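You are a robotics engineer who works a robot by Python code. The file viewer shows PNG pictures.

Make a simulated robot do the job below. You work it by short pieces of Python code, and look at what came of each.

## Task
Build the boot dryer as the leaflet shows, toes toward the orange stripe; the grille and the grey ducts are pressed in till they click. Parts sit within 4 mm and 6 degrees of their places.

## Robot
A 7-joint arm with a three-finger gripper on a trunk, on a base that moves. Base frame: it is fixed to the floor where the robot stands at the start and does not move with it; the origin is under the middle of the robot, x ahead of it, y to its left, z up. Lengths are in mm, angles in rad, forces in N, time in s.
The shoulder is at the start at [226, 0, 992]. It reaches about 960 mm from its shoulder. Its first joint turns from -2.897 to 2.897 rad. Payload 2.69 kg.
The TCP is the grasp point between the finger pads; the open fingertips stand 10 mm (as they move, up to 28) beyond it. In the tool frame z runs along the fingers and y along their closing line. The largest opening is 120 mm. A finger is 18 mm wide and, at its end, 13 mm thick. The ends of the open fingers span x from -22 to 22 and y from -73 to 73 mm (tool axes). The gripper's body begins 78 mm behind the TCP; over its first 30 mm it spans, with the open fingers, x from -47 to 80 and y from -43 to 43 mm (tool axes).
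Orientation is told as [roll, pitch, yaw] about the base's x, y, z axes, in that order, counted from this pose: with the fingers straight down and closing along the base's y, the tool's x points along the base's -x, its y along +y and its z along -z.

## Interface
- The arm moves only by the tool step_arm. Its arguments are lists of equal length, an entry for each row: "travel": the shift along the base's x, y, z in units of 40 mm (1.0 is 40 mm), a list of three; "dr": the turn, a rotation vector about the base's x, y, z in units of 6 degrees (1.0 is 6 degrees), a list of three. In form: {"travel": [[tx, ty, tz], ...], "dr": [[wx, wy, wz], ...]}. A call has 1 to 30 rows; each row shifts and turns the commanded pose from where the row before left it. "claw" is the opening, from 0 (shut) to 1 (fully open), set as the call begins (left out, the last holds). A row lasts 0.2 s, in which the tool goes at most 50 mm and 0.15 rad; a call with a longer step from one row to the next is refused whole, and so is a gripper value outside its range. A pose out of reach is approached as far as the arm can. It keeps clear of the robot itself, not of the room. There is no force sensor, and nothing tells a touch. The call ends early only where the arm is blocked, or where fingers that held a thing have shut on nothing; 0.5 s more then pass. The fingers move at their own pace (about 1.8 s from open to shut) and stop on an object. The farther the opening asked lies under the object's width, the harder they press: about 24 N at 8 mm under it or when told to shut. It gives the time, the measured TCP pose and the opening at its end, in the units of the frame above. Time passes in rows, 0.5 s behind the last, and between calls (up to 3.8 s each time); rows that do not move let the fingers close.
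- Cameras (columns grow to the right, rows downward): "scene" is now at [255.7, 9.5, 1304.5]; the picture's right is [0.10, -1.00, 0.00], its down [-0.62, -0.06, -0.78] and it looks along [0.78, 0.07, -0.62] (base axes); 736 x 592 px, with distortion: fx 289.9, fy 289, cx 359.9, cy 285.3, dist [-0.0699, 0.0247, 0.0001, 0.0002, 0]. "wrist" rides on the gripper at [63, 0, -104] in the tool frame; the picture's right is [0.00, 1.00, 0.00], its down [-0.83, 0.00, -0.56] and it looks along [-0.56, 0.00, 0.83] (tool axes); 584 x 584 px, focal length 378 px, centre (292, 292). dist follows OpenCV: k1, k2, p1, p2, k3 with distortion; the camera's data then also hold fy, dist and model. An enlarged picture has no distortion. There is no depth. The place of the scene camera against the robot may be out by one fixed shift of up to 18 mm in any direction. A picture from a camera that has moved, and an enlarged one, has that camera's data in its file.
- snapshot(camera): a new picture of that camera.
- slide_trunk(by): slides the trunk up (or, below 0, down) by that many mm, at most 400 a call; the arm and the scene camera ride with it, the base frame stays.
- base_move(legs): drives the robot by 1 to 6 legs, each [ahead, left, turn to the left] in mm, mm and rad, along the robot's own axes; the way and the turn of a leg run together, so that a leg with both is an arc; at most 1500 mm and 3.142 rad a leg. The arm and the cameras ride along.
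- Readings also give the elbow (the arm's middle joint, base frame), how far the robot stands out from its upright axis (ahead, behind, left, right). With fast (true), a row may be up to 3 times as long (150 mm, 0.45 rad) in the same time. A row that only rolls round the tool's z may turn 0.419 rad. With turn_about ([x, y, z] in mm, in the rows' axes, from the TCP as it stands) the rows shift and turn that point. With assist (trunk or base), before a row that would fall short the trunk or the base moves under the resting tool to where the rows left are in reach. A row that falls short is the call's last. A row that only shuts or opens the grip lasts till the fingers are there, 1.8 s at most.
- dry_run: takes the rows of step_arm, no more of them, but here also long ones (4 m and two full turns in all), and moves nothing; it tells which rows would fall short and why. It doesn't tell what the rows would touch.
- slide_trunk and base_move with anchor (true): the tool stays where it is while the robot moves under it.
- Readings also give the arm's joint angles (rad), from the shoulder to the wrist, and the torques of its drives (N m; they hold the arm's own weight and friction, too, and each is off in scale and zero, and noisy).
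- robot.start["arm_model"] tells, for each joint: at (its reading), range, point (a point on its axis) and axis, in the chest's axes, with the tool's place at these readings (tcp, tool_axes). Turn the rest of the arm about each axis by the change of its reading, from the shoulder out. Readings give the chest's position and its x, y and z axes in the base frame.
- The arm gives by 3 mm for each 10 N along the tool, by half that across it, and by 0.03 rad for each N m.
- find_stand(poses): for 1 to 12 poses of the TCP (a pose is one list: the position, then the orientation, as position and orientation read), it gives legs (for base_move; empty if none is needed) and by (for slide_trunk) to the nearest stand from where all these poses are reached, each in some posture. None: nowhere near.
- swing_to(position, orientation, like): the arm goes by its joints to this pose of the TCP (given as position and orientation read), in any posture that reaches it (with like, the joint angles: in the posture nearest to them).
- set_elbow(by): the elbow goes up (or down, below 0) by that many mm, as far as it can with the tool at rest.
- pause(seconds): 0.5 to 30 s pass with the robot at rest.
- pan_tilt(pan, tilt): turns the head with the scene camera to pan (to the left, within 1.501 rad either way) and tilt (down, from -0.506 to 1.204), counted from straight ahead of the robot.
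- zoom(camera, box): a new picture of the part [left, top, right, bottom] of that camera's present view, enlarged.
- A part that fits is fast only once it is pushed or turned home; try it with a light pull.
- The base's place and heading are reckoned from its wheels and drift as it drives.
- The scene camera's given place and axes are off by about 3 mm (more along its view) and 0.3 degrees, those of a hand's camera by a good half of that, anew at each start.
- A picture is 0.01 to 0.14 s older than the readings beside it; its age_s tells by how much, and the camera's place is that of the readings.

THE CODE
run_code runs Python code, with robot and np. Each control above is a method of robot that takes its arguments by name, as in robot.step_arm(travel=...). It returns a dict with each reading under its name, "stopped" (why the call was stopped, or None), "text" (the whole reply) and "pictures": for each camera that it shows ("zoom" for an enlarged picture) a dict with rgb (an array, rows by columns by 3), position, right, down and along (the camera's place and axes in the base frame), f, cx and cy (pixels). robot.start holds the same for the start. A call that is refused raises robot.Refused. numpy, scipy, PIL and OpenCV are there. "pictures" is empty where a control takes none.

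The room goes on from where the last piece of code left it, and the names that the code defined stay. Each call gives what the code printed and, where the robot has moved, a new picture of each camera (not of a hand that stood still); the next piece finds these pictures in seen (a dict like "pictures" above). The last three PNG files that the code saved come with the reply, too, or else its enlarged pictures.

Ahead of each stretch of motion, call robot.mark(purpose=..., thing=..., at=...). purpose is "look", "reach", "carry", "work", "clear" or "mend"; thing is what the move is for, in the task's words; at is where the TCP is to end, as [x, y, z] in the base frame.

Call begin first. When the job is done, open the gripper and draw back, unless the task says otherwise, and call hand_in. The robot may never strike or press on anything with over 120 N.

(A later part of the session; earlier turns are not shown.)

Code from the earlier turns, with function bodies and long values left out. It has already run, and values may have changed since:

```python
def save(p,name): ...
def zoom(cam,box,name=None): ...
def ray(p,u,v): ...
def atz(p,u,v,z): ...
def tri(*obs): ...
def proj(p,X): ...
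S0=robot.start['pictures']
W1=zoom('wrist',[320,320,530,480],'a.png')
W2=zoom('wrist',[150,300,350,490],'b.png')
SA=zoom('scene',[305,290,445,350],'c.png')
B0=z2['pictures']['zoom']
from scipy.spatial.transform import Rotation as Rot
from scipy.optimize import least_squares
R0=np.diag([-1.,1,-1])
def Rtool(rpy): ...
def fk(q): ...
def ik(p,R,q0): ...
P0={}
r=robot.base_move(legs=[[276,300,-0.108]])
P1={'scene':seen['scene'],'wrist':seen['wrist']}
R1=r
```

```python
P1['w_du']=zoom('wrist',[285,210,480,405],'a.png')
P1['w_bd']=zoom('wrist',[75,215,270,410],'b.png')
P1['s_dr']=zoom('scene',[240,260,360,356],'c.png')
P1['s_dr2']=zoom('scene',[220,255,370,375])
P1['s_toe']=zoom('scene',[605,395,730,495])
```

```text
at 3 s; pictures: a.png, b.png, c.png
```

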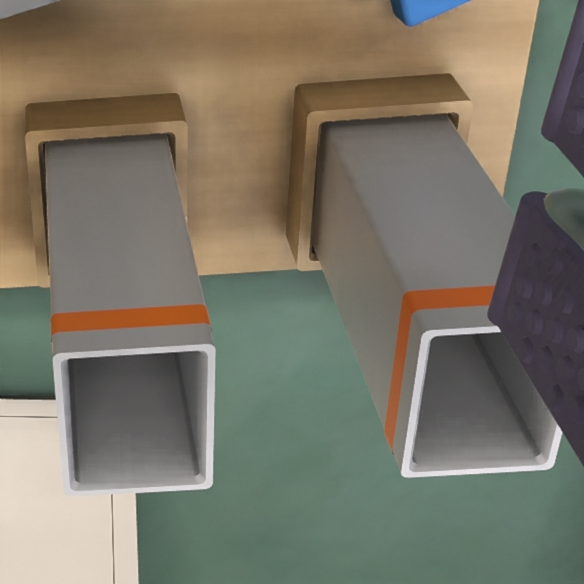

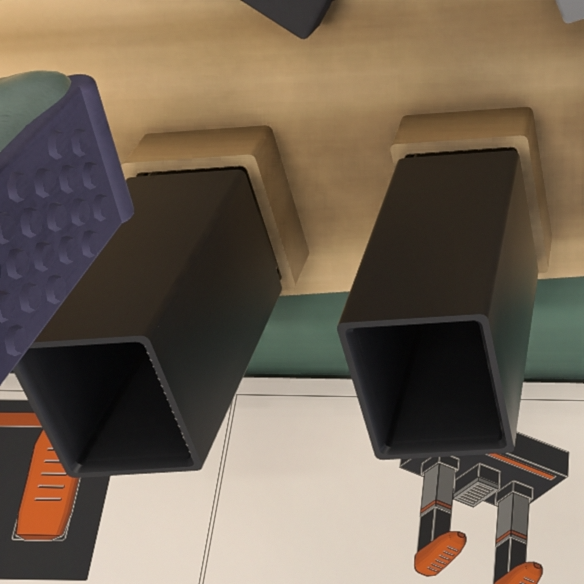

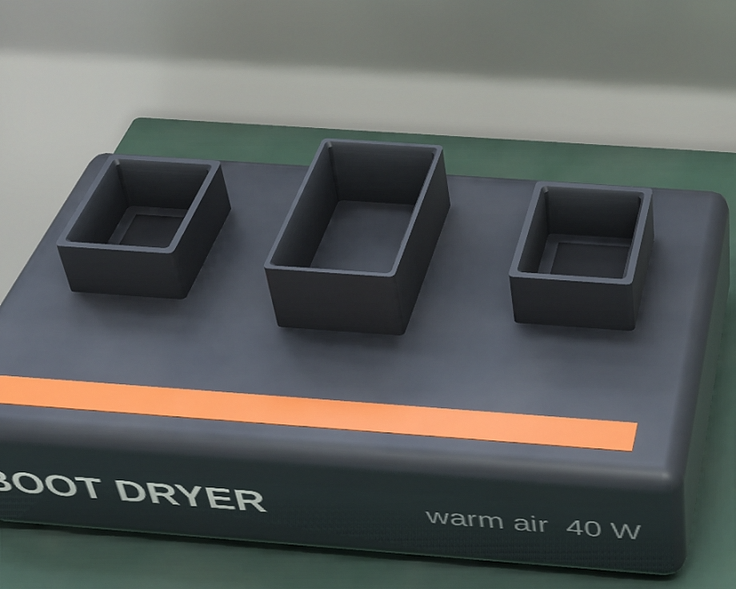

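```python
# views: name -> (pic, kind, group)
V={}
def addv(n,p,kind,grp): V[n]=(p,kind,grp)
addv('d0',P0['ducts'],'s','s0');addv('k0',P0['sock'],'s','s0');addv('W1',W1,'w','w0');addv('W2',W2,'w','w0');addv('t0',P0['toes'],'s','s0')
for k,p in P1.items(): addv(k,p,k[0],k[0]+'1')
O={
'slotA_n':{'w_gr':(102,328),'s_gr':(650,244),'d0':(364,428),'W1':(379,265)},
'slotA_f':{'w_gr':(172,511),'s_gr':(580,131),'d0':(350,373),'W1':(377,320)},
'slotB_n':{'w_gr':(433,216),'s_gr':(472,292),'d0':(227,440)},
'slotB_f':{'w_gr':(485,412),'s_gr':(410,173),'d0':(218,384)},
'rail1':{'w_bk':(259,79),'s_bk':(461,512),'d0':(549,539),'W1':(185,162)},
'rail2':{'w_bk':(375,69),'s_bk':(358,510),'d0':(502,535),'W1':(236,163)},
'rail3':{'w_gr':(140,54),'s_gr':(651,414),'d0':(331,519)},
'rail4':{'w_gr':(261,43),'s_gr':(578,413),'d0':(283,515)},
'rail5':{'w_bl':(114,46),'s_gr':(326,408),'d0':(118,499)},
'rail6':{'w_bl':(230,37),'s_gr':(255,407),'d0':(72,495)},
'rail5f':{'w_bl':(98,358),'s_gr':(287,211),'d0':(138,410)},
'trayFL':{'s_gr':(76,526),'wrist':(494,48)},
'g1FL':{'s_du':(143,125),'w_du':(553,470),'d0':(70,72)},
'g1FR':{'s_du':(276,126),'w_du':(401,477),'d0':(148,76)},
'g1NR':{'s_du':(311,264),'w_du':(420,331),'d0':(133,131)},
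'g1NL':{'s_du':(166,263),'d0':(50,126)},
'g2FL':{'s_du':(443,128),'w_du':(213,488),'d0':(243,83)},
'g2FR':{'s_du':(576,129),'w_du':(65,494),'d0':(322,87)},
'g2NR':{'w_du':(53,353),'d0':(317,142)},
'g2NL':{'s_du':(493,267),'w_du':(215,344),'d0':(233,138)},
'b1NL':{'w_bd':(489,314),'d0':(418,176)},'b1NR':{'w_bd':(338,323),'d0':(501,180)},'b1FL':{'w_bd':(514,452),'d0':(419,119)},'b1FR':{'w_bd':(375,459),'d0':(499,123)},
'b2NL':{'w_bd':(148,335),'d0':(608,189)},'b2FL':{'w_bd':(202,469),'d0':(600,130)},'b2FR':{'w_bd':(70,477),'d0':(681,134)},
'wFL':{'s_dr':(323,138),'k0':(347,172)},'wFR':{'s_dr':(444,144),'k0':(467,183)},'wNR':{'s_dr':(395,277),'k0':(376,282)},'wNL':{'s_dr':(264,267),'k0':(250,267)},
'lFL':{'s_dr':(109,154),'k0':(137,179)},'lFR':{'s_dr':(221,160),'k0':(246,190)},'lNR':{'s_dr':(174,254),'k0':(174,259)},'lNL':{'s_dr':(55,245),'k0':(61,246)},
'rFL':{'s_dr':(538,180),'k0':(553,221)},'rFR':{'s_dr':(653,187),'k0':(668,233)},'rNR':{'s_dr':(632,285),'k0':(612,306)},'rNL':{'s_dr':(508,276),'k0':(492,292)},
'strFR':{'s_dr':(637,423),'k0':(591,430)},'strNR':{'s_dr':(635,451),'k0':(581,451)},
'bkF':{'w_bk':(413,556),'s_bk':(236,71),'d0':(526,379),'W1':(184,324)},
'bkL':{'w_bk':(501,390),'s_bk':(201,208),'d0':(472,420),'W1':(256,281)},
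'bkN':{'w_bk':(148,157),'s_bk':(551,448),'d0':(592,516),'W1':(143,188)},
'bkR':{'w_bk':(81,345),'s_bk':(569,289),'d0':(647,470),'W1':(71,237)},
'blNR':{'w_bl':(178,218),'s_gr':(278,289),'d0':(106,433)},
'blNL':{'w_bl':(393,121),'s_gr':(155,339),'d0':(17,453)},
'blFL':{'w_bl':(444,458),'s_gr':(58,127),'d0':(2,355)},
'blFR':{'w_bl':(254,539),'s_gr':(170,82),'d0':(86,336)},
}
PL=[['rail1','rail2','rail3','rail4','rail5','rail6','rail5f'],[k for k in O if k[:2] in('g1','g2')],[k for k in O if k[:2] in('b1','b2')],['wFL','wFR','wNR','wNL'],['lFL','lFR','lNR','lNL','rFL','rFR','rNR','rNL']]
def Rcam(p):
    M=np.stack([p['right'],p['down'],p['along']],1).astype(float);U,_,Vt=np.linalg.svd(M);return U@Vt
CAL={'s':np.zeros(6),'w':np.zeros(6),'odo':np.zeros(3),'g':{}}
def corr(p,kind,grp=None,C=None):
    C=C or CAL
    R=Rcam(p);c=C[kind];o=np.array(p['position'],float)+R@c[:3];R=R@Rot.from_rotvec(c[3:]).as_matrix()
    if grp in C['g']:
        g=C['g'][grp];o=o+g[:3];R=Rot.from_rotvec(g[3:]).as_matrix()@R
    if grp in('s0','w0'):
        Rz=Rot.from_euler('z',C['odo'][2]).as_matrix();o=Rz@o+np.r_[C['odo'][:2],0];R=Rz@R
    q=dict(p);q.update(position=o,right=R[:,0],down=R[:,1],along=R[:,2]);return q
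def cv(n): return corr(*V[n])
X={}
def BA(verbose=True):
    global CAL,X
    names=[k for k in O if len(O[k])>=2];used=sorted({v for k in names for v in O[k]});grps=sorted({V[v][2] for v in used}-{'s1'})
    X0=np.array([tri(*[(cv(v),*uv) for v,uv in O[k].items()])[0] for k in names])
    idx={k:i for i,k in enumerate(names)}
    byv={v:([idx[k] for k in names if v in O[k]],np.array([O[k][v] for k in names if v in O[k]],float)) for v in used}
    sS=np.r_[10,10,10,.005,.005,.005];sW=np.r_[1.5,1.5,2,.003,.003,.003];sO=np.r_[8,8,.02];sG=np.r_[.4,.4,.4,.0015,.0015,.0015]
    def unpack(x):
        C={'s':x[:6]*sS,'w':x[6:12]*sW,'odo':x[12:15]*sO,'g':{g:x[15+6*i:21+6*i]*sG for i,g in enumerate(grps)}}
        return C,x[15+6*len(grps):].reshape(-1,3)
    def f(x,rep=False):
        C,XX=unpack(x);res=[x[:15+6*len(grps)]]
        for v,(ii,uv) in byv.items():
            e=proj(corr(*V[v],C),XX[ii])-uv;res.append(e.ravel()/1.2)
            if rep:
                for i,ee in zip(ii,e):
                    if np.linalg.norm(ee)>2.5: print('  big',v,names[i],ee)
        for pl in PL:
            z=XX[[idx[k] for k in pl if k in idx],2];res.append((z-z.mean())/0.3)
        return np.concatenate(res)
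    r=least_squares(f,np.r_[np.zeros(15+6*len(grps)),X0.ravel()],loss='soft_l1',f_scale=2)
    CAL,XX=unpack(r.x);X=dict(zip(names,XX));f(r.x,True)
    print('cost',r.cost,'s',CAL['s'],'w',CAL['w'],'odo',CAL['odo'])
    if verbose:
        for k in names: print(k,X[k].round(1))
BA()
```

```text
big W1 rail1 [ 2.505 -1.228]
  big W1 bkN [-2.215  2.465]
  big d0 bkN [ 4.758 -1.765]
cost 50.758457679693976 s [-2.006 -4.944  2.938 -0.005 -0.007  0.002] w [-0.057 -0.118 -0.047 -0.002 -0.001  0.001] odo [0.155 0.592 0.   ]
slotA_n [765.9   5.  790.6]
slotA_f [802.8  13.1 790.7]
slotB_n [752.2  67.3 790.2]
slotB_f [789.2  75.5 790.2]
rail1 [720.9 -82.3 773.1]
rail2 [721.4 -60.7 773.1]
rail3 [723.1  17.3 773.2]
rail4 [723.6  39.3 773.1]
rail5 [725.3 116.9 773.2]
rail6 [726.  138.8 773.1]
rail5f [784.7 115.6 773.2]
trayFL [697.7 197.7 765.2]
g1FL [905.1 163.5 892.4]
g1FR [904.  123.8 892.4]
g1NR [854.7 124.4 892.2]
g1NL [855.3 165.  892.4]
g2FL [902.8  74.1 892.4]
g2FR [901.7  34.5 892.4]
g2NR [852.4  35.3 892.4]
g2NL [853.2  74.8 892.5]
b1NL [851.5 -14.2 877.5]
b1NR [850.6 -53.7 877.6]
b1FL [900.7 -15.7 877.6]
b1FR [899.6 -55.5 877.6]
b2NL [ 849.3 -104.2  877.5]
b2FL [ 898.5 -105.6  877.6]
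b2FR [ 898.  -144.7  877.6]
wFL [1130.8  443.2  854. ]
wFR [1126.   391.5  854. ]
wNR [1044.1  399.7  853.9]
wNL [1050.4  451.4  854. ]
lFL [1130.3  534.5  846.9]
lFR [1125.4  485.9  846.9]
lNR [1066.5  491.1  846.9]
lNL [1072.4  539.9  846.9]
rFL [1110.3  351.7  846.9]
rFR [1105.1  303.6  846.9]
rNR [1046.3  309.7  846.9]
rNL [1052.1  358.2  846.9]
strFR [997.  307.  822.8]
strNR [984.2 307.2 821.8]
bkF [809.6 -74.2 787.9]
bkL [776.4 -47.2 791.1]
bkN [ 730.  -102.8  781.9]
bkR [ 763.3 -130.   778.4]
blNR [754.7 127.4 786.5]
blNL [742.3 168.3 781.7]
blFL [812.5 190.  777.8]
blFR [824.9 148.8 783.6]
at 3 s; pictures: none, as the robot has not moved
```

```python
from scipy.spatial.transform import Slerp
np.set_printoptions(precision=3,suppress=True,linewidth=150)
ST={'r':R1}
def pose():
    r=ST['r'];return np.array(r['position'],float),Rtool(r['orientation'])
def rpy(R): return Rot.from_matrix(R@R0.T).as_euler('xyz')
def unit(v): v=np.array(v,float);return v/np.linalg.norm(v)
def plan(wps,v=42.,w=0.13,blend=45.,start=None,ramp=2.0):
    p0,Ra=start or pose()
    P=[p0]+[np.array(a,float) for a,_ in wps];Rs=[Ra]
    for _,b in wps: Rs.append(Rs[-1] if b is None else b)
    n=len(P)-1;sl=Slerp(np.arange(n+1),Rot.from_matrix(np.array(Rs)))
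    L=[max(np.linalg.norm(P[i+1]-P[i]),1e-6) for i in range(n)]
    lin=lambda t:(lambda i:P[i]+(P[i+1]-P[i])*(t-i))(min(int(t),n-1))
    T=np.linspace(0,n,200*n+1);pts=np.array([lin(t) for t in T])
    bl=blend if hasattr(blend,'__len__') else [blend]*(n-1)
    for i in range(1,n):
        a=min(bl[i-1]/L[i-1],.5);b=min(bl[i-1]/L[i],.5)
        if a<=0: continue
        A,B=lin(i-a),lin(i+b)
        for j,t in enumerate(T):
            if i-a<=t<=i+b:
                u=0.5*(t-i+a)/a if t<=i else .5+.5*(t-i)/b
                pts[j]=(1-u)**2*A+2*u*(1-u)*P[i]+u*u*B
    RR=sl(T)
    ds=np.maximum(np.linalg.norm(np.diff(pts,axis=0),axis=1)/v,(RR[1:]*RR[:-1].inv()).magnitude()/w)+1e-9
    s=np.r_[0,np.cumsum(ds)];S=s[-1]
    N=1
    while True:
        k=np.arange(N)+.5;prof=np.minimum(1,np.minimum(k+.2,N-k+.2)/ramp)
        if prof.sum()>=S:break
        N+=1
    ss=np.r_[0,np.cumsum(prof)]/prof.sum()*S
    tt=np.clip(np.interp(ss,s,T),0,n);pp=np.stack([np.interp(ss,s,pts[:,k]) for k in range(3)],1);rr=sl(tt)
    return (np.diff(pp,axis=0)/40).tolist(),((rr[1:]*rr[:-1].inv()).as_rotvec()/np.radians(6)).tolist(),pp
def show(r): print('t',r['time_s'],'pos',r['position'],'ori',r['orientation'],'open',r['opening'],'stop',r['stopped'],'\n  q',r['joint angles'],'tq',r['joint torques'],'elb',r['elbow'],'chest',r['chest position'])
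def step(tr,dr,claw=None,**kw):
    for i in range(0,len(tr),30):
        a=dict(travel=tr[i:i+30],dr=dr[i:i+30],**kw)
        if claw is not None and i==0:a['claw']=claw
        r=robot.step_arm(**a);ST['r']=r;show(r)
        if r['stopped']:
            print(r['text']);raise RuntimeError('stopped')
    return r
def go(wps,claw=None,**kw):
    tr,dr,_=plan(wps,**kw);return step(tr,dr,claw)
def dry(wps,**kw):
    tr,dr,pp=plan(wps,**kw);print(len(tr),'rows',robot.dry_run(travel=tr[:30],dr=dr[:30])['text'])
def grip(mm): return step([[0,0,0]],[[0,0,0]],claw=mm/120)
def frame(F,L,N,Rr):
    c=(F+L+N+Rr)/4;x=unit(N+Rr-F-L);y=L+N-F-Rr;y=unit(y-x*(x@y));return c,np.stack([x,y,np.cross(x,y)],1),np.linalg.norm(N+Rr-F-L)/2,np.linalg.norm(L+N-F-Rr)/2
c,Rk,l,w=frame(X['bkF'],X['bkL'],X['bkN'],X['bkR']);print(c,rpy(Rk),l,w,Rk[:,2])
print('bottom L',tri((cv('w_bk'),516,373),(cv('s_bk'),176,222)))
print('bottom N',tri((cv('w_bk'),177,143),(cv('s_bk'),521,463)))
print('blue bottom NR',tri((cv('w_bl'),161,209),(cv('s_gr'),277,301)))
F0a=zoom('wrist',[0,225,170,395],'a.png');F0b=zoom('wrist',[364,195,584,425],'b.png')
dry([(c-Rk[:,2]*85,Rk)])
```

```text
[769.82  -88.548 784.812] [ 0.079 -0.128  0.877] 73.07257620702786 43.070751885266176 [ 0.021  0.148 -0.989]
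bottom L (array([776.641, -45.681, 782.377]), [0.4165464061423706, 0.4165464061422554])
bottom N (array([ 729.979, -100.774,  773.278]), [0.050754507346783335, 0.05075450734676414])
blue bottom NR (array([754.738, 126.213, 777.678]), [0.0924747711570701, 0.0924747711572226])
10 rows every row is in reach
at 3 s; pictures: scene, wrist, a.png, b.png
```

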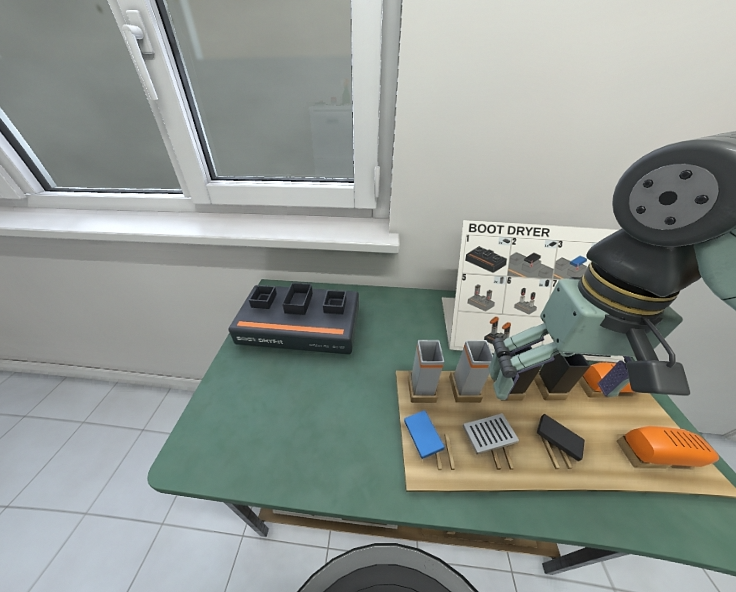

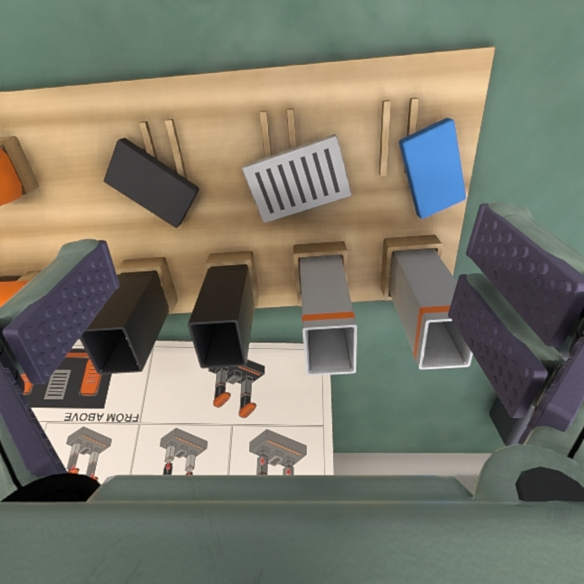

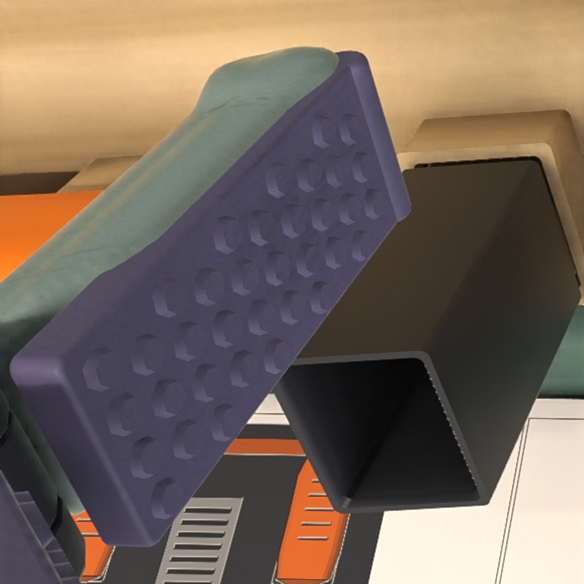

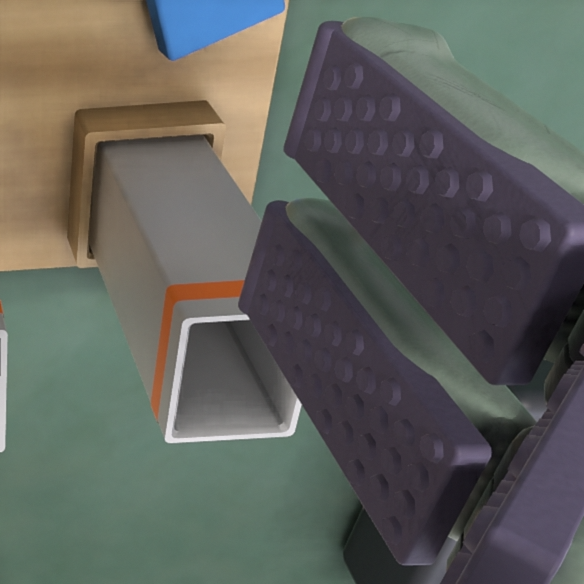

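```python
def toolray(p,u,v,r=None):
    r=r or ST['r'];t,R=np.array(r['position'],float),Rtool(r['orientation']);o,d=ray(p,u,v);return R.T@(o-t),R.T@d
def tool_at(p,u,v,ax,val,r=None):
    o,d=toolray(p,u,v,r);return o+d*(val-o[ax])/d[ax]
for uv in [(364,52),(411,214)]: print(tool_at(corr(F0a,'w'),*uv,1,-60))
for uv in [(322,22),(283,154),(268,202),(238,310)]: print(tool_at(corr(F0b,'w'),*uv,1,60))
robot.mark(purpose='reach',thing='black pad',at=(c-Rk[:,2]*22).tolist())
r=go([(c-Rk[:,2]*65,Rk)],claw=56/120)
R2=r
P2={'w':zoom('wrist',[130,80,460,410],'a.png'),'s':zoom('scene',[505,370,625,480],'b.png')}
```

```text
[ 11.866 -60.      6.204]
[ -5.858 -60.      5.989]
[21.245 60.    14.596]
[ 2.235 60.    14.623]
[-5.66  60.    14.858]
[-24.736  60.     14.341]
t 5.3 pos [768.4, -98.7, 849.2] ori [0.082, -0.125, 0.878] open 56.5 stop None 
  q [1.852, 1.606, -1.365, 1.902, 1.822, -1.744, -0.899] tq [0.6, 16.29, 9.51, -0.44, 0.1, 0.15, 0.05] elb [414.9, -82.5, 1015.1] chest [416.5, 271.6, 992.8]
at 5 s; pictures: scene, wrist, a.png, b.png
```

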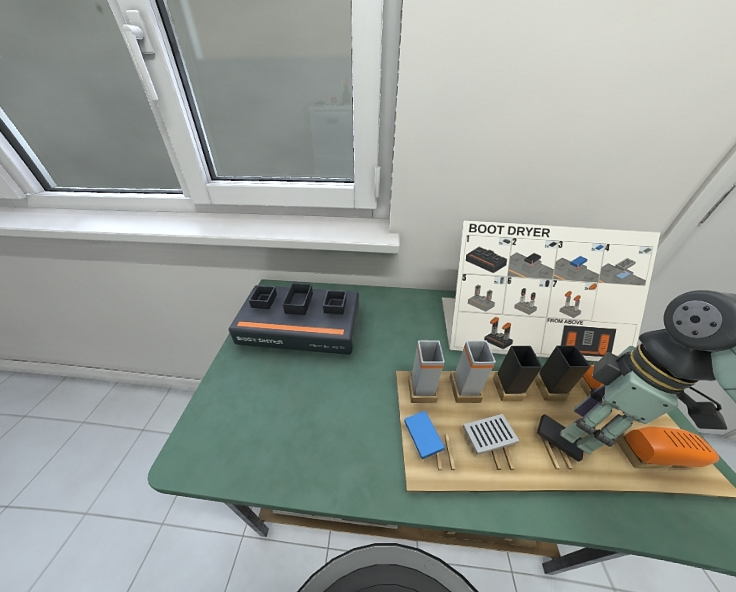

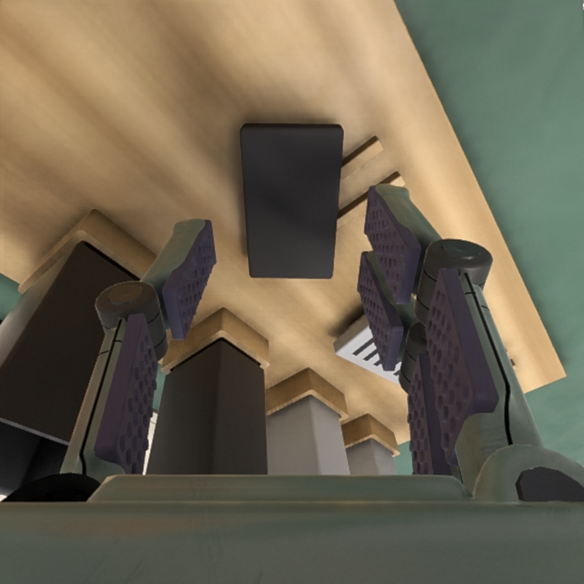

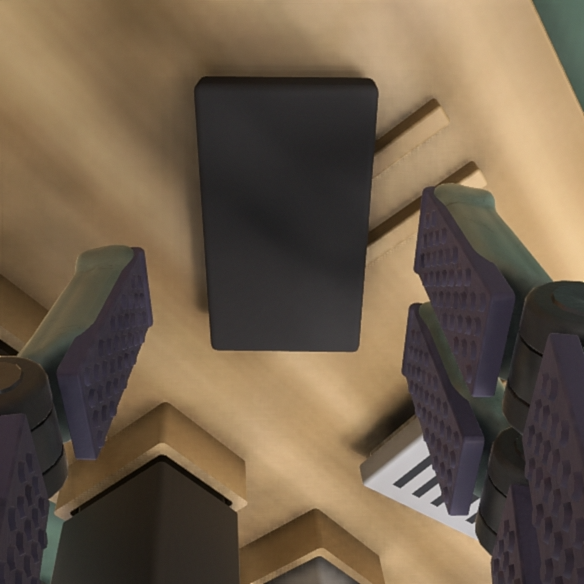

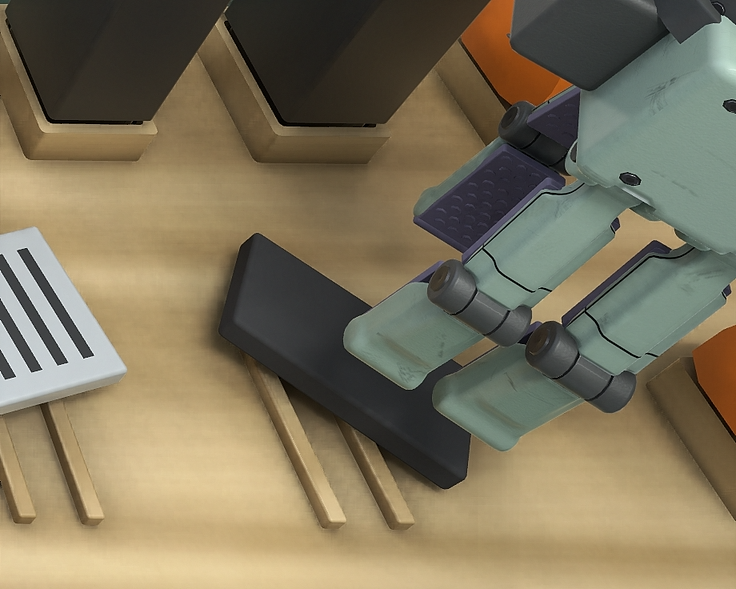

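```python
addv('w2',P2['w'],'w','w2')
O['bkF']['w2']=(211,351);O['bkL']['w2']=(359,352);O['bkN']['w2']=(379,89);O['bkR']['w2']=(194,87)
O['rail1']['w2']=(445,114)
O['slotA_f']['w2']=(394,486)
addv('w2f',seen['wrist'],'w','w2');O['trayFL']['w2f']=(566.5,376)
for k in ['bkF','bkL','bkN','bkR','rail1','slotA_f']: print(k,proj(cv('w2'),X[k])[0],O[k]['w2'])
BA(False)
for k in ['bkF','bkL','bkN','bkR','rail1','rail6','g1FL','b2FL','wNL']: print(k,X[k])
pw=corr(P2['w'],'w')
for uv in [(146,247),(153,323)]: print(tool_at(pw,*uv,1,-28.25))
for uv in [(423,187),(414,268),(410,303),(401,372)]: print(tool_at(pw,*uv,1,28.25))
for z in (25,26,27,28):
    print(z,[tool_at(pw,*uv,2,z)[:2].round(1) for uv in [(146,247),(153,323),(423,187),(414,268),(410,303),(401,372)]])
t,R=pose()
Xt,e=tri((pw,153,323),(corr(P2['s'],'s'),414,222));print(R.T@(Xt-t),e)
print(R.T@(P2['w']['position']-t),R.T@Rcam(P2['w']),P2['s']['position'],P1['s_bk']['position'],P2['s']['along'],P1['s_bk']['along'])
```

```text
bkF [209.088 341.378] (211, 351)
bkL [354.91  340.636] (359, 352)
bkN [373.805  72.6  ] (379, 89)
bkR [189.427  71.978] (194, 87)
rail1 [441.413 101.883] (445, 114)
slotA_f [390.929 476.858] (394, 486)
  big W1 rail1 [ 2.281 -1.298]
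  big W1 bkN [-1.458  3.126]
  big d0 bkN [ 4.308 -2.297]
  big w_bk bkN [ 1.144 -2.362]
cost 53.08615188349072 s [-0.261 -4.34   5.83  -0.005 -0.008  0.001] w [ 1.012  0.172  0.137 -0.002 -0.001 -0.   ] odo [3.629 3.183 0.   ]
bkF [809.15  -71.879 791.353]
bkL [775.918 -44.952 795.041]
bkN [730.131 -99.759 786.261]
bkR [ 763.179 -126.798  782.405]
rail1 [721.204 -79.77  777.047]
rail6 [726.022 138.742 777.101]
g1FL [902.952 163.396 895.088]
b2FL [ 896.696 -102.606  880.504]
wNL [1046.367  448.008  857.144]
[  5.799 -28.25   32.346]
[-11.793 -28.25   29.948]
[22.789 28.25  21.2  ]
[ 6.286 28.25  20.711]
[-1.633 28.25  20.589]
[-19.609  28.25   21.525]
25 [array([  8.9, -26.6]), array([ -9. , -27.1]), array([21.5, 29. ]), array([ 4.3, 29.1]), array([-3.9, 29.2]), array([-21.9,  29. ])]
26 [array([  8.5, -26.8]), array([ -9.6, -27.4]), array([21.2, 29.2]), array([ 3.9, 29.4]), array([-4.5, 29.4]), array([-22.6,  29.2])]
27 [array([  8.1, -27.1]), array([-10.1, -27.6]), array([20.9, 29.5]), array([ 3.4, 29.6]), array([-5. , 29.6]), array([-23.2,  29.4])]
28 [array([  7.6, -27.3]), array([-10.7, -27.8]), array([20.6, 29.7]), array([ 2.9, 29.8]), array([-5.5, 29.8]), array([-23.9,  29.6])]
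[ -9.084 -27.246  24.849] [0.19502964098937323, 0.19502964098914835]
[  63.936    1.141 -104.138] [[ 0.003 -0.832 -0.555]
 [ 1.     0.001  0.003]
 [-0.002 -0.555  0.832]] [ 546.6  268.6 1305.1] [ 546.1  268.  1304.5] [ 0.784 -0.008 -0.621] [ 0.784 -0.007 -0.621]
at 5 s; pictures: none, as the robot has not moved
```

```python
np.set_printoptions(precision=4,suppress=True,linewidth=150)
for rr,p in [(robot.start,S0['wrist']),(robot.start,W1),(R1,P1['wrist']),(R1,P1['w_bk']),(R1,F0a),(R2,P2['w']),(R2,seen['wrist'])]:
    t,R=np.array(rr['position']),Rtool(rr['orientation'])
    print(R.T@(p['position']-t),R.T@p['along'],R.T@p['right'],p['position'],p['f'],p['cx'],p['cy'])
for rr in (robot.start,R1,R2):
    p,R,_=fk(rr['joint angles']);A=np.array(rr['chest axes']).T
    print(A@p+rr['chest position'],rpy(A@R),rr['position'],rr['orientation'],rr['robot x, y, heading'],rr['chest axes'][0])
print(c-Rk[:,2]*65)
```

```text
[  63.7997   -0.3638 -104.4   ] [-0.5559  0.0021  0.8312] [0.0056 1.     0.0012] [ 408.8 -197.9 1108.4] 377.5 292.0 292.0
[  63.7997   -0.3638 -104.4   ] [-0.5559  0.0021  0.8312] [0.0056 1.     0.0012] [ 408.8 -197.9 1108.4] 1049.9 -77.9 -8.3
[  65.0468   -1.3042 -102.5627] [-0.5555  0.0048  0.8315] [ 0.0058  1.     -0.0019] [ 676.2   45.9 1107.5] 377.5 292.0 292.0
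[  65.0468   -1.3042 -102.5627] [-0.5555  0.0048  0.8315] [ 0.0058  1.     -0.0019] [ 676.2   45.9 1107.5] 1696.0 929.9 840.1
[  65.0468   -1.3042 -102.5627] [-0.5555  0.0048  0.8315] [ 0.0058  1.     -0.0019] [ 676.2   45.9 1107.5] 1296.9 1003.1 230.2
[  63.9359    1.1406 -104.1382] [-0.5553  0.0027  0.8316] [ 0.0026  1.     -0.0016] [ 725.3 -162.2  944.3] 668.1 286.7 375.2
[  63.9359    1.1406 -104.1382] [-0.5553  0.0027  0.8316] [ 0.0026  1.     -0.0016] [ 725.3 -162.2  944.3] 377.5 292.0 292.0
[ 472.1553 -197.7619 1004.3711] [-0.0001  0.0009  0.0002] [472.6, -197.6, 1004.0] [0.0, 0.0, -0.001] [2.8, 5.4, 0.0] [1.0, 0.0, 0.0]
[ 740.084    40.0207 1004.7158] [ 0.0002  0.0006 -0.1047] [741.1, 40.1, 1005.0] [-0.002, -0.001, -0.106] [294.5, 285.0, -0.105] [0.9945, -0.1048, 0.0003]
[ 767.4378 -100.4404  848.8416] [ 0.083  -0.1222  0.8784] [768.4, -98.7, 849.2] [0.082, -0.125, 0.878] [294.8, 285.3, -0.105] [0.9945, -0.1047, 0.0001]
[768.4534 -98.1969 849.0777]
at 5 s; pictures: none, as the robot has not moved
```

```python
WOFF=[];SPOS=[]
def rawpose(r): return np.array(r['position'],float),Rtool(r['orientation'])
def logpose(r,pw,ps=None):
    t,R=rawpose(r);WOFF.append((R.T@(pw['position']-t),R.T@Rcam(pw)))
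    if ps is not None: SPOS.append((np.array(ps['position'])-[0,0,trunk(r)],Rcam(ps)))
def trunk(r): return 44.0-r['trunk travel left (down, up)'][1]
def meanpose(L): return np.mean([a for a,_ in L],0),Rot.from_matrix(np.array([b for _,b in L])).mean().as_matrix()
logpose(robot.start,W1);logpose(R1,P1['wrist'],P1['scene']);logpose(R2,P2['w'],P2['s'])
def setcam(p,o,R):
    q=dict(p);q.update(position=o,right=R[:,0],down=R[:,1],along=R[:,2]);return q
def toolest(r,pw):
    oc,Rc=meanpose(WOFF);t,R=rawpose(r);Rb=Rcam(pw)@Rc.T
    Rm=meanpose([(t,R),(t,Rb),(t,Rb)])[1]
    return (t+pw['position']-Rm@oc)/2,Rm
def clean(p,kind):
    r=p.get('r')
    if r is None: return p
    if kind=='w':
        oc,Rc=meanpose(WOFF);t,R=toolest(r,p);return setcam(p,t+R@oc,R@Rc)
    o,R=meanpose(SPOS);return setcam(p,o+[0,0,trunk(r)],R)
RAW={}
def addv(n,p,kind,grp): RAW[n]=(p,kind,grp);V[n]=(clean(p,kind),kind,grp)
def refresh():
    for n,(p,k,g) in RAW.items(): V[n]=(clean(p,k),k,g)
def zoom(cam,box,name=None):
    p=dict(robot.zoom(camera=cam,box=[int(round(b)) for b in box])['pictures']['zoom']);p['r']=ST['r'];p['kind']=cam[0]
    if name: save(p,name)
    return p
def snap(cam):
    p=dict(robot.snapshot(camera=cam)['pictures'][cam]);p['r']=ST['r'];p['kind']=cam[0];return p
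def C_(p): return corr(clean(p,p['kind']),p['kind'])
def T_(p):
    oc,Rc=meanpose(WOFF);return corr(setcam(p,oc,Rc),'w')
for k,p in P1.items(): p['r']=R1;p['kind']=k[0];addv(k,p,k[0],k[0]+'1')
for n,p in (('W1',W1),('W2',W2)): p['r']=robot.start;p['kind']='w';addv(n,p,'w','w0')
for n,p in (('w2',P2['w']),('w2f',V['w2f'][0])): p['r']=R2;p['kind']='w';addv(n,p,'w','w2')
P2['s'].update(r=R2,kind='s')
np.set_printoptions(precision=3,suppress=True,linewidth=150)
BA(False)
for k in ['bkF','bkL','bkN','bkR','rail1','rail6','g1FL','b2FL','wNL']: print(k,X[k])
for z in (24,25,26,27):
    print(z,[atz(T_(P2['w']),*uv,z)[:2].round(1) for uv in [(146,247),(153,323),(423,187),(414,268),(410,303),(401,372)]])
for z in (9,10,11):
    print(z,[atz(T_(F0a),*uv,z)[:2].round(1) for uv in [(364,52),(411,214)]],[atz(T_(F0b),*uv,z)[:2].round(1) for uv in [(322,22),(283,154),(268,202),(238,310)]])
c,Rk,l,w=frame(X['bkF'],X['bkL'],X['bkN'],X['bkR']);print(c,rpy(Rk),l,w,Rk[:,2])
t,R=toolest(R2,P2['w']);print(t,R.T@(c-t),CAL['g'])
```

```text
big W1 rail1 [ 2.226 -1.226]
  big W1 bkN [-1.547  3.254]
  big d0 bkN [ 4.359 -2.254]
  big w_bk bkN [ 1.152 -2.306]
cost 53.573877916195876 s [-1.061 -4.703  4.76  -0.004 -0.008  0.002] w [ 0.815  0.129  0.14  -0.003 -0.     0.   ] odo [3.052 2.306 0.   ]
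bkF [810.059 -72.059 790.615]
bkL [776.706 -45.031 794.295]
bkN [ 730.743 -100.054  785.447]
bkR [ 763.907 -127.182  781.614]
rail1 [721.782 -79.978 776.207]
rail6 [726.664 139.4   776.272]
g1FL [904.292 164.106 894.773]
b2FL [ 897.912 -102.939  880.131]
wNL [1048.398  449.925  856.773]
24 [array([  9.7, -27.7]), array([ -8.1, -28.2]), array([22.3, 27.3]), array([ 5.2, 27.4]), array([-2.9, 27.5]), array([-20.7,  27.3])]
25 [array([  9.3, -28. ]), array([ -8.6, -28.5]), array([22. , 27.5]), array([ 4.8, 27.6]), array([-3.5, 27.7]), array([-21.4,  27.5])]
26 [array([  8.8, -28.2]), array([ -9.2, -28.7]), array([21.6, 27.7]), array([ 4.3, 27.8]), array([-4. , 27.9]), array([-22. ,  27.7])]
27 [array([  8.4, -28.4]), array([ -9.8, -28.9]), array([21.3, 27.9]), array([ 3.9, 28. ]), array([-4.5, 28.1]), array([-22.7,  27.9])]
9 [array([  8.7, -60.3]), array([ -9.8, -60.4])] [array([21.7, 59.6]), array([ 3.4, 59.5]), array([-4.1, 59.4]), array([-22.8,  59.7])]
10 [array([  8.2, -60.8]), array([-10.5, -61. ])] [array([21.3, 60.1]), array([ 2.9, 60.1]), array([-4.7, 59.9]), array([-23.5,  60.2])]
11 [array([  7.7, -61.4]), array([-11.1, -61.5])] [array([20.9, 60.6]), array([ 2.3, 60.6]), array([-5.3, 60.5]), array([-24.3,  60.7])]
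[770.354 -86.081 787.993] [ 0.088 -0.124  0.874] 72.34586642265417 43.051532583341405 [ 0.011  0.151 -0.988]
[767.996 -98.214 849.48 ] [-3.104  0.779 62.635] {'s0': array([-0.006, -0.047,  0.133, -0.001, -0.001, -0.001]), 'w0': array([ 0.013,  0.053,  0.115,  0.   , -0.   ,  0.   ]), 'w1': array([ 0.043, -0.053, -0.071, -0.   , -0.   , -0.   ]), 'w2': array([-0.072, -0.   , -0.045, -0.   ,  0.   , -0.   ])}
at 5 s; pictures: none, as the robot has not moved
```

```python
tg=c-Rk[:,2]*21.2
robot.mark(purpose='reach',thing='black pad',at=tg.tolist())
r=go([(tg,Rk)],v=18)
a=zoom('wrist',[150,130,440,420],'a.png');logpose(r,a,snap('scene'))
r=grip(35)
b=zoom('wrist',[150,130,440,420],'b.png');s=zoom('scene',[515,390,615,470],'c.png');logpose(r,b,s)
P3={'a':a,'b':b,'s':s}
```

```text
t 6.6 pos [769.2, -90.1, 807.8] ori [0.082, -0.122, 0.875] open 56.5 stop None 
  q [1.861, 1.543, -1.426, 1.951, 1.747, -1.702, -0.874] tq [-0.4, 15.11, 9.83, 0.12, 0.22, 0.09, 0.06] elb [408.3, -83.3, 987.2] chest [416.5, 271.6, 992.8]
t 7.5 pos [769.3, -90.1, 808.0] ori [0.083, -0.128, 0.875] open 43.8 stop None 
  q [1.859, 1.541, -1.426, 1.948, 1.751, -1.703, -0.876] tq [-0.03, 15.44, 10.04, -0.57, 0.27, 0.05, -0.06] elb [408.3, -83.3, 987.2] chest [416.6, 271.6, 992.8]
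at 8 s; pictures: scene, wrist, a.png, b.png, c.png
```

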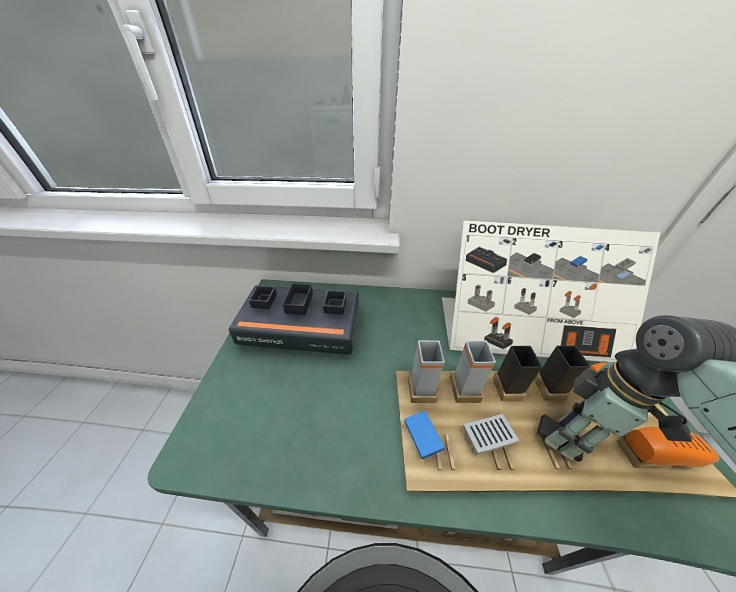

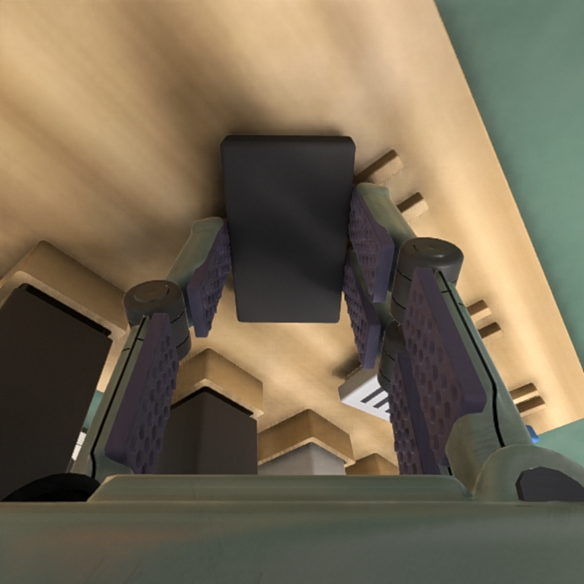

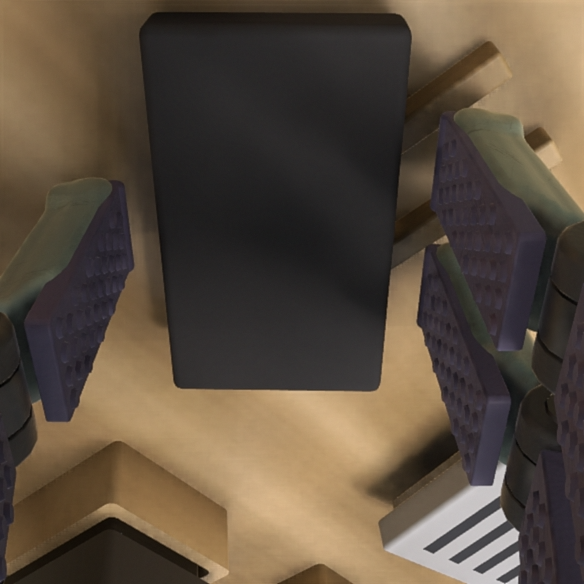

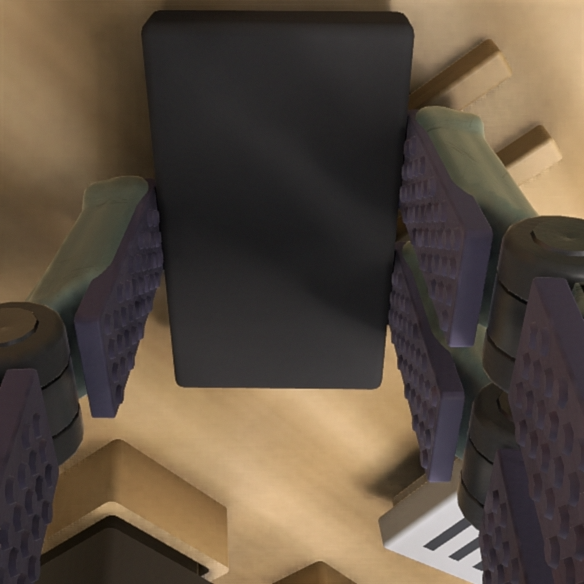

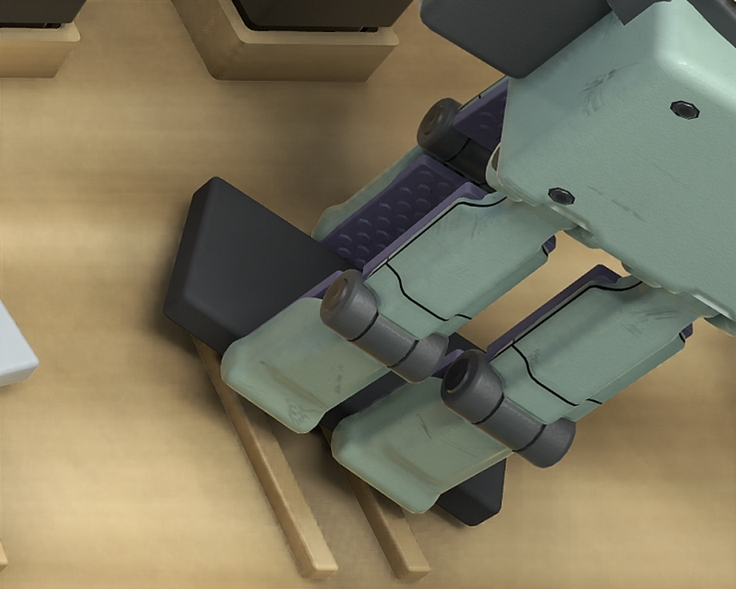

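```python
print('sill',tri((S0['scene'],345,196),(P1['scene'],399,245)))
print('leaflet TL',tri((S0['scene'],381,178),(P1['scene'],463,221)))
Rd=Rtool([0,0,-0.110])
wc=np.mean([X[k] for k in('wFL','wFR','wNR','wNL')],0);print(wc)
t,R=pose()
wps=[(t+[-2,-3,45],R),([785,20,965],Rtool([0,0,0.5])),([wc[0],wc[1],960],Rd)]
dry(wps,blend=[25,80])
robot.mark(purpose='carry',thing='black pad',at=[wc[0],wc[1],wc[2]+28])
r=go(wps,blend=[25,80])
P4={'w':snap('wrist'),'wl':zoom('wrist',[340,70,540,270],'a.png'),'wr':zoom('wrist',[50,70,250,270],'b.png'),'wc':zoom('wrist',[170,90,410,330],'c.png'),'s':snap('scene')}
logpose(r,P4['w'],P4['s'])
```

```text
sill (array([1202.987,  155.705,  927.22 ]), [8.826437405745583, 8.826437405745684])
leaflet TL (array([1138.532,   30.316, 1019.884]), [1.3540491086514568, 1.3540491086511472])
[1085.574  420.243  856.754]
19 rows every row is in reach
t 8.9 pos [784.8, 0.7, 938.5] ori [0.022, -0.016, 0.574] open 33.1 stop stopped in row 6: the held thing left the tool; the commanded pose is now the measured one 
  q [1.792, 1.829, -1.197, 2.098, 2.012, -1.737, -0.281] tq [0.12, 12.2, 7.83, -3.61, 0.01, 0.19, 0.0] elb [434.4, -73.9, 1096.2] chest [417.4, 272.5, 992.3]
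time_s: 8.9
position: [784.8, 0.7, 938.5]
orientation: [0.022, -0.016, 0.574]
opening: 33.1
joint angles: [1.792, 1.829, -1.197, 2.098, 2.012, -1.737, -0.281]
joint torques: [0.12, 12.2, 7.83, -3.61, 0.01, 0.19, 0.0]
elbow: [434.4, -73.9, 1096.2]
joints allow a turn about the tool's z of: [0.698, -2.793]
trunk travel left (down, up): [-569.0, 44.0]
robot x, y, heading: [294.8, 285.3, -0.105]
stands out: [568.0, 306.0, 306.0, 416.0]
chest position: [417.4, 272.5, 992.3]
chest axes: [[0.9945, -0.1047, 0.0], [0.1047, 0.9945, -0.0003], [0.0001, 0.0003, 1.0]]
head pan, tilt: [0.096, 0.67]
stopped in row 6: the held thing left the tool; the commanded pose is now the measured one
Traceback (most recent call last):
  File "code19", line 10, in <module>
    r=go(wps,blend=[25,80])
  File "code13", line 47, in go
    tr,dr,_=plan(wps,**kw);return step(tr,dr,claw)
                                  ~~~~^^^^^^^^^^^^
  File "code13", line 44, in step
    print(r['text']);raise RuntimeError('stopped')
                     ^^^^^^^^^^^^^^^^^^^^^^^^^^^^^
RuntimeError: stopped
at 9 s; pictures: scene, wrist
```

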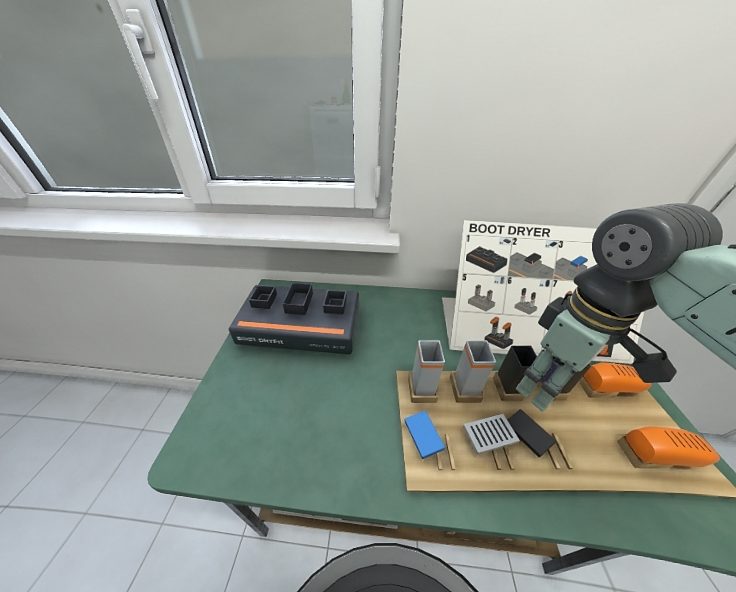

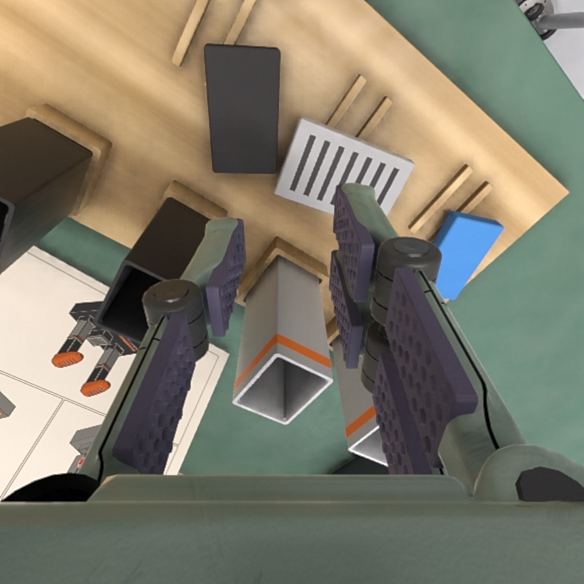

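```python
r=ST['r']
P5={'w':snap('wrist'),'s':snap('scene'),'wz':zoom('wrist',[160,20,340,200],'a.png'),'sz':zoom('scene',[480,400,580,480],'b.png'),'wf':zoom('wrist',[170,140,450,430],'c.png')}
logpose(r,P5['w'],P5['s'])
for z in (19,21,23,25):
    Q=[atz(T_(P3['b']),*uv,z) for uv in [(176,387),(382,389),(415,27),(141,24)]];print(z,frame(*Q)[0],frame(*Q)[2:],np.linalg.norm(Q[0]-Q[1]),np.linalg.norm(Q[2]-Q[3]))
for z in (25,26,27,28):
    print(z,[atz(T_(P3['b']),*uv,z)[:2].round(1) for uv in [(153,180),(410,112),(397,242)]])
```

```text
19 [ 1.467 -0.376 19.   ] (np.float64(70.91496436235009), np.float64(42.19391161875522)) 42.33653093398151 42.05133440985497
21 [ 0.451 -0.394 21.   ] (np.float64(72.07197233194807), np.float64(42.88232333059036)) 43.02726954093418 42.73741991355528
23 [-0.565 -0.411 23.   ] (np.float64(73.22898030154607), np.float64(43.57073504242548)) 43.71800814788685 43.42350541725558
25 [-1.581 -0.429 25.   ] (np.float64(74.38598827114403), np.float64(44.25914675426061)) 44.40874675483952 44.10959092095588
25 [array([  9. , -23.1]), array([21.6, 22.1]), array([-3.4, 22. ])]
26 [array([  8.6, -23.3]), array([21.3, 22.3]), array([-3.9, 22.2])]
27 [array([  8.1, -23.5]), array([20.9, 22.4]), array([-4.4, 22.3])]
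28 [array([  7.7, -23.6]), array([20.6, 22.6]), array([-5. , 22.5])]
at 9 s; pictures: a.png, b.png, c.png
```

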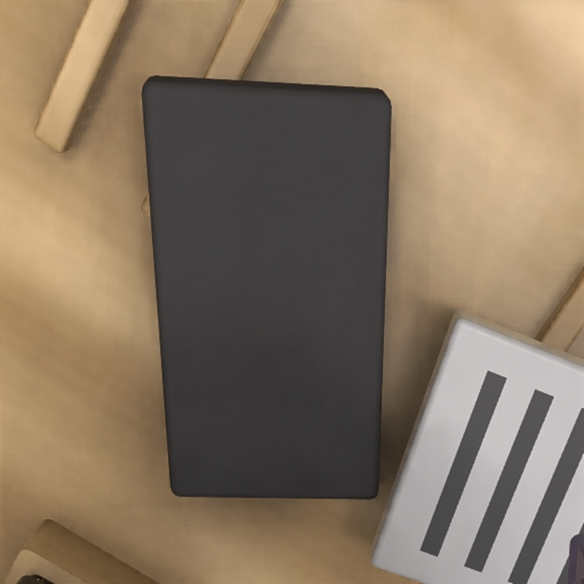

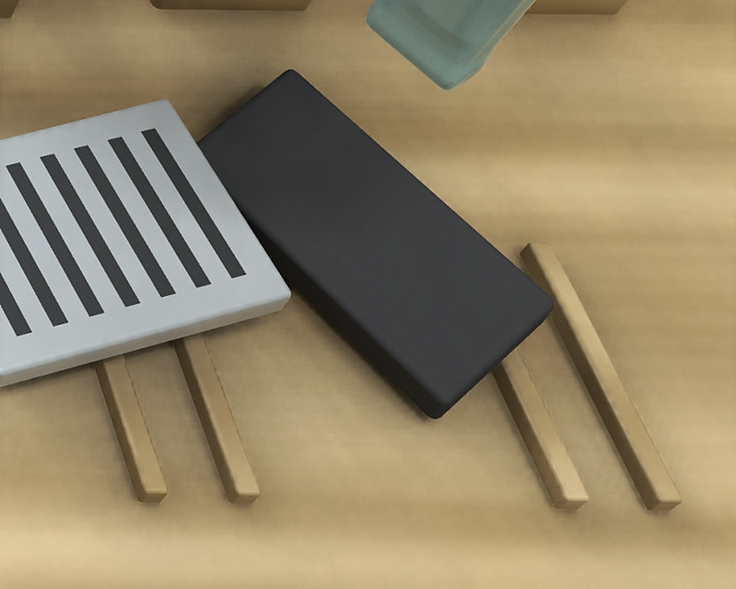

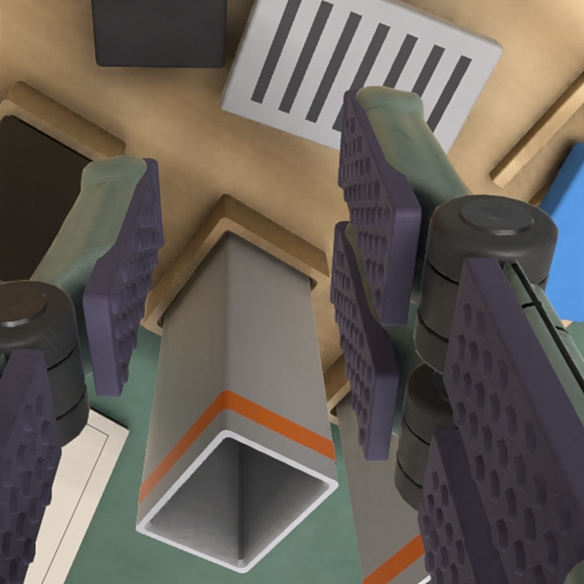

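```python
P5['wg']=zoom('wrist',[265,60,435,230],'a.png')
P5['wr']=zoom('wrist',[395,130,584,319],'b.png')
P5['sd']=zoom('scene',[400,325,530,429],'c.png')
for k in ['slotA_n','slotA_f','slotB_n','slotB_f','rail3','rail4']: print(k,proj(C_(P5['wg']),X[k])[0],proj(C_(P5['sz']),X[k])[0])
for k in ['rail5','rail6','rail5f','trayFL']: print(k,proj(C_(P5['wr']),X[k])[0])
for k in ['g2FL','g2FR','g2NR','g2NL']: print(k,proj(C_(P5['wf']),X[k])[0])
for k in ['slotA_f','rail1','rail2']: print(k,proj(C_(P3['a']),X[k])[0],proj(C_(P3['b']),X[k])[0])
```

```text
slotA_n [155.757 254.638] [243.201 273.327]
slotA_f [ 83.731 445.716] [152.814 127.368]
slotB_n [462.701 376.164] [ 12.847 334.665]
slotB_f [371.217 548.717] [-66.965 181.846]
rail3 [340.756  59.726] [244.465 493.674]
rail4 [431.051 135.609] [151.708 492.332]
rail5 [236.722 117.389]
rail6 [298.394 170.122]
rail5f [ 52.61  314.472]
trayFL [538.401 191.37 ]
g2FL [246.238 577.369]
g2FR [135.539 532.428]
g2NR [225.013 430.773]
g2NL [342.568 486.05 ]
slotA_f [427.824 555.974] [427.906 554.304]
rail1 [511.231  70.018] [511.521  69.91 ]
rail2 [561.158 154.717] [561.287 154.332]
at 9 s; pictures: a.png, b.png, c.png
```

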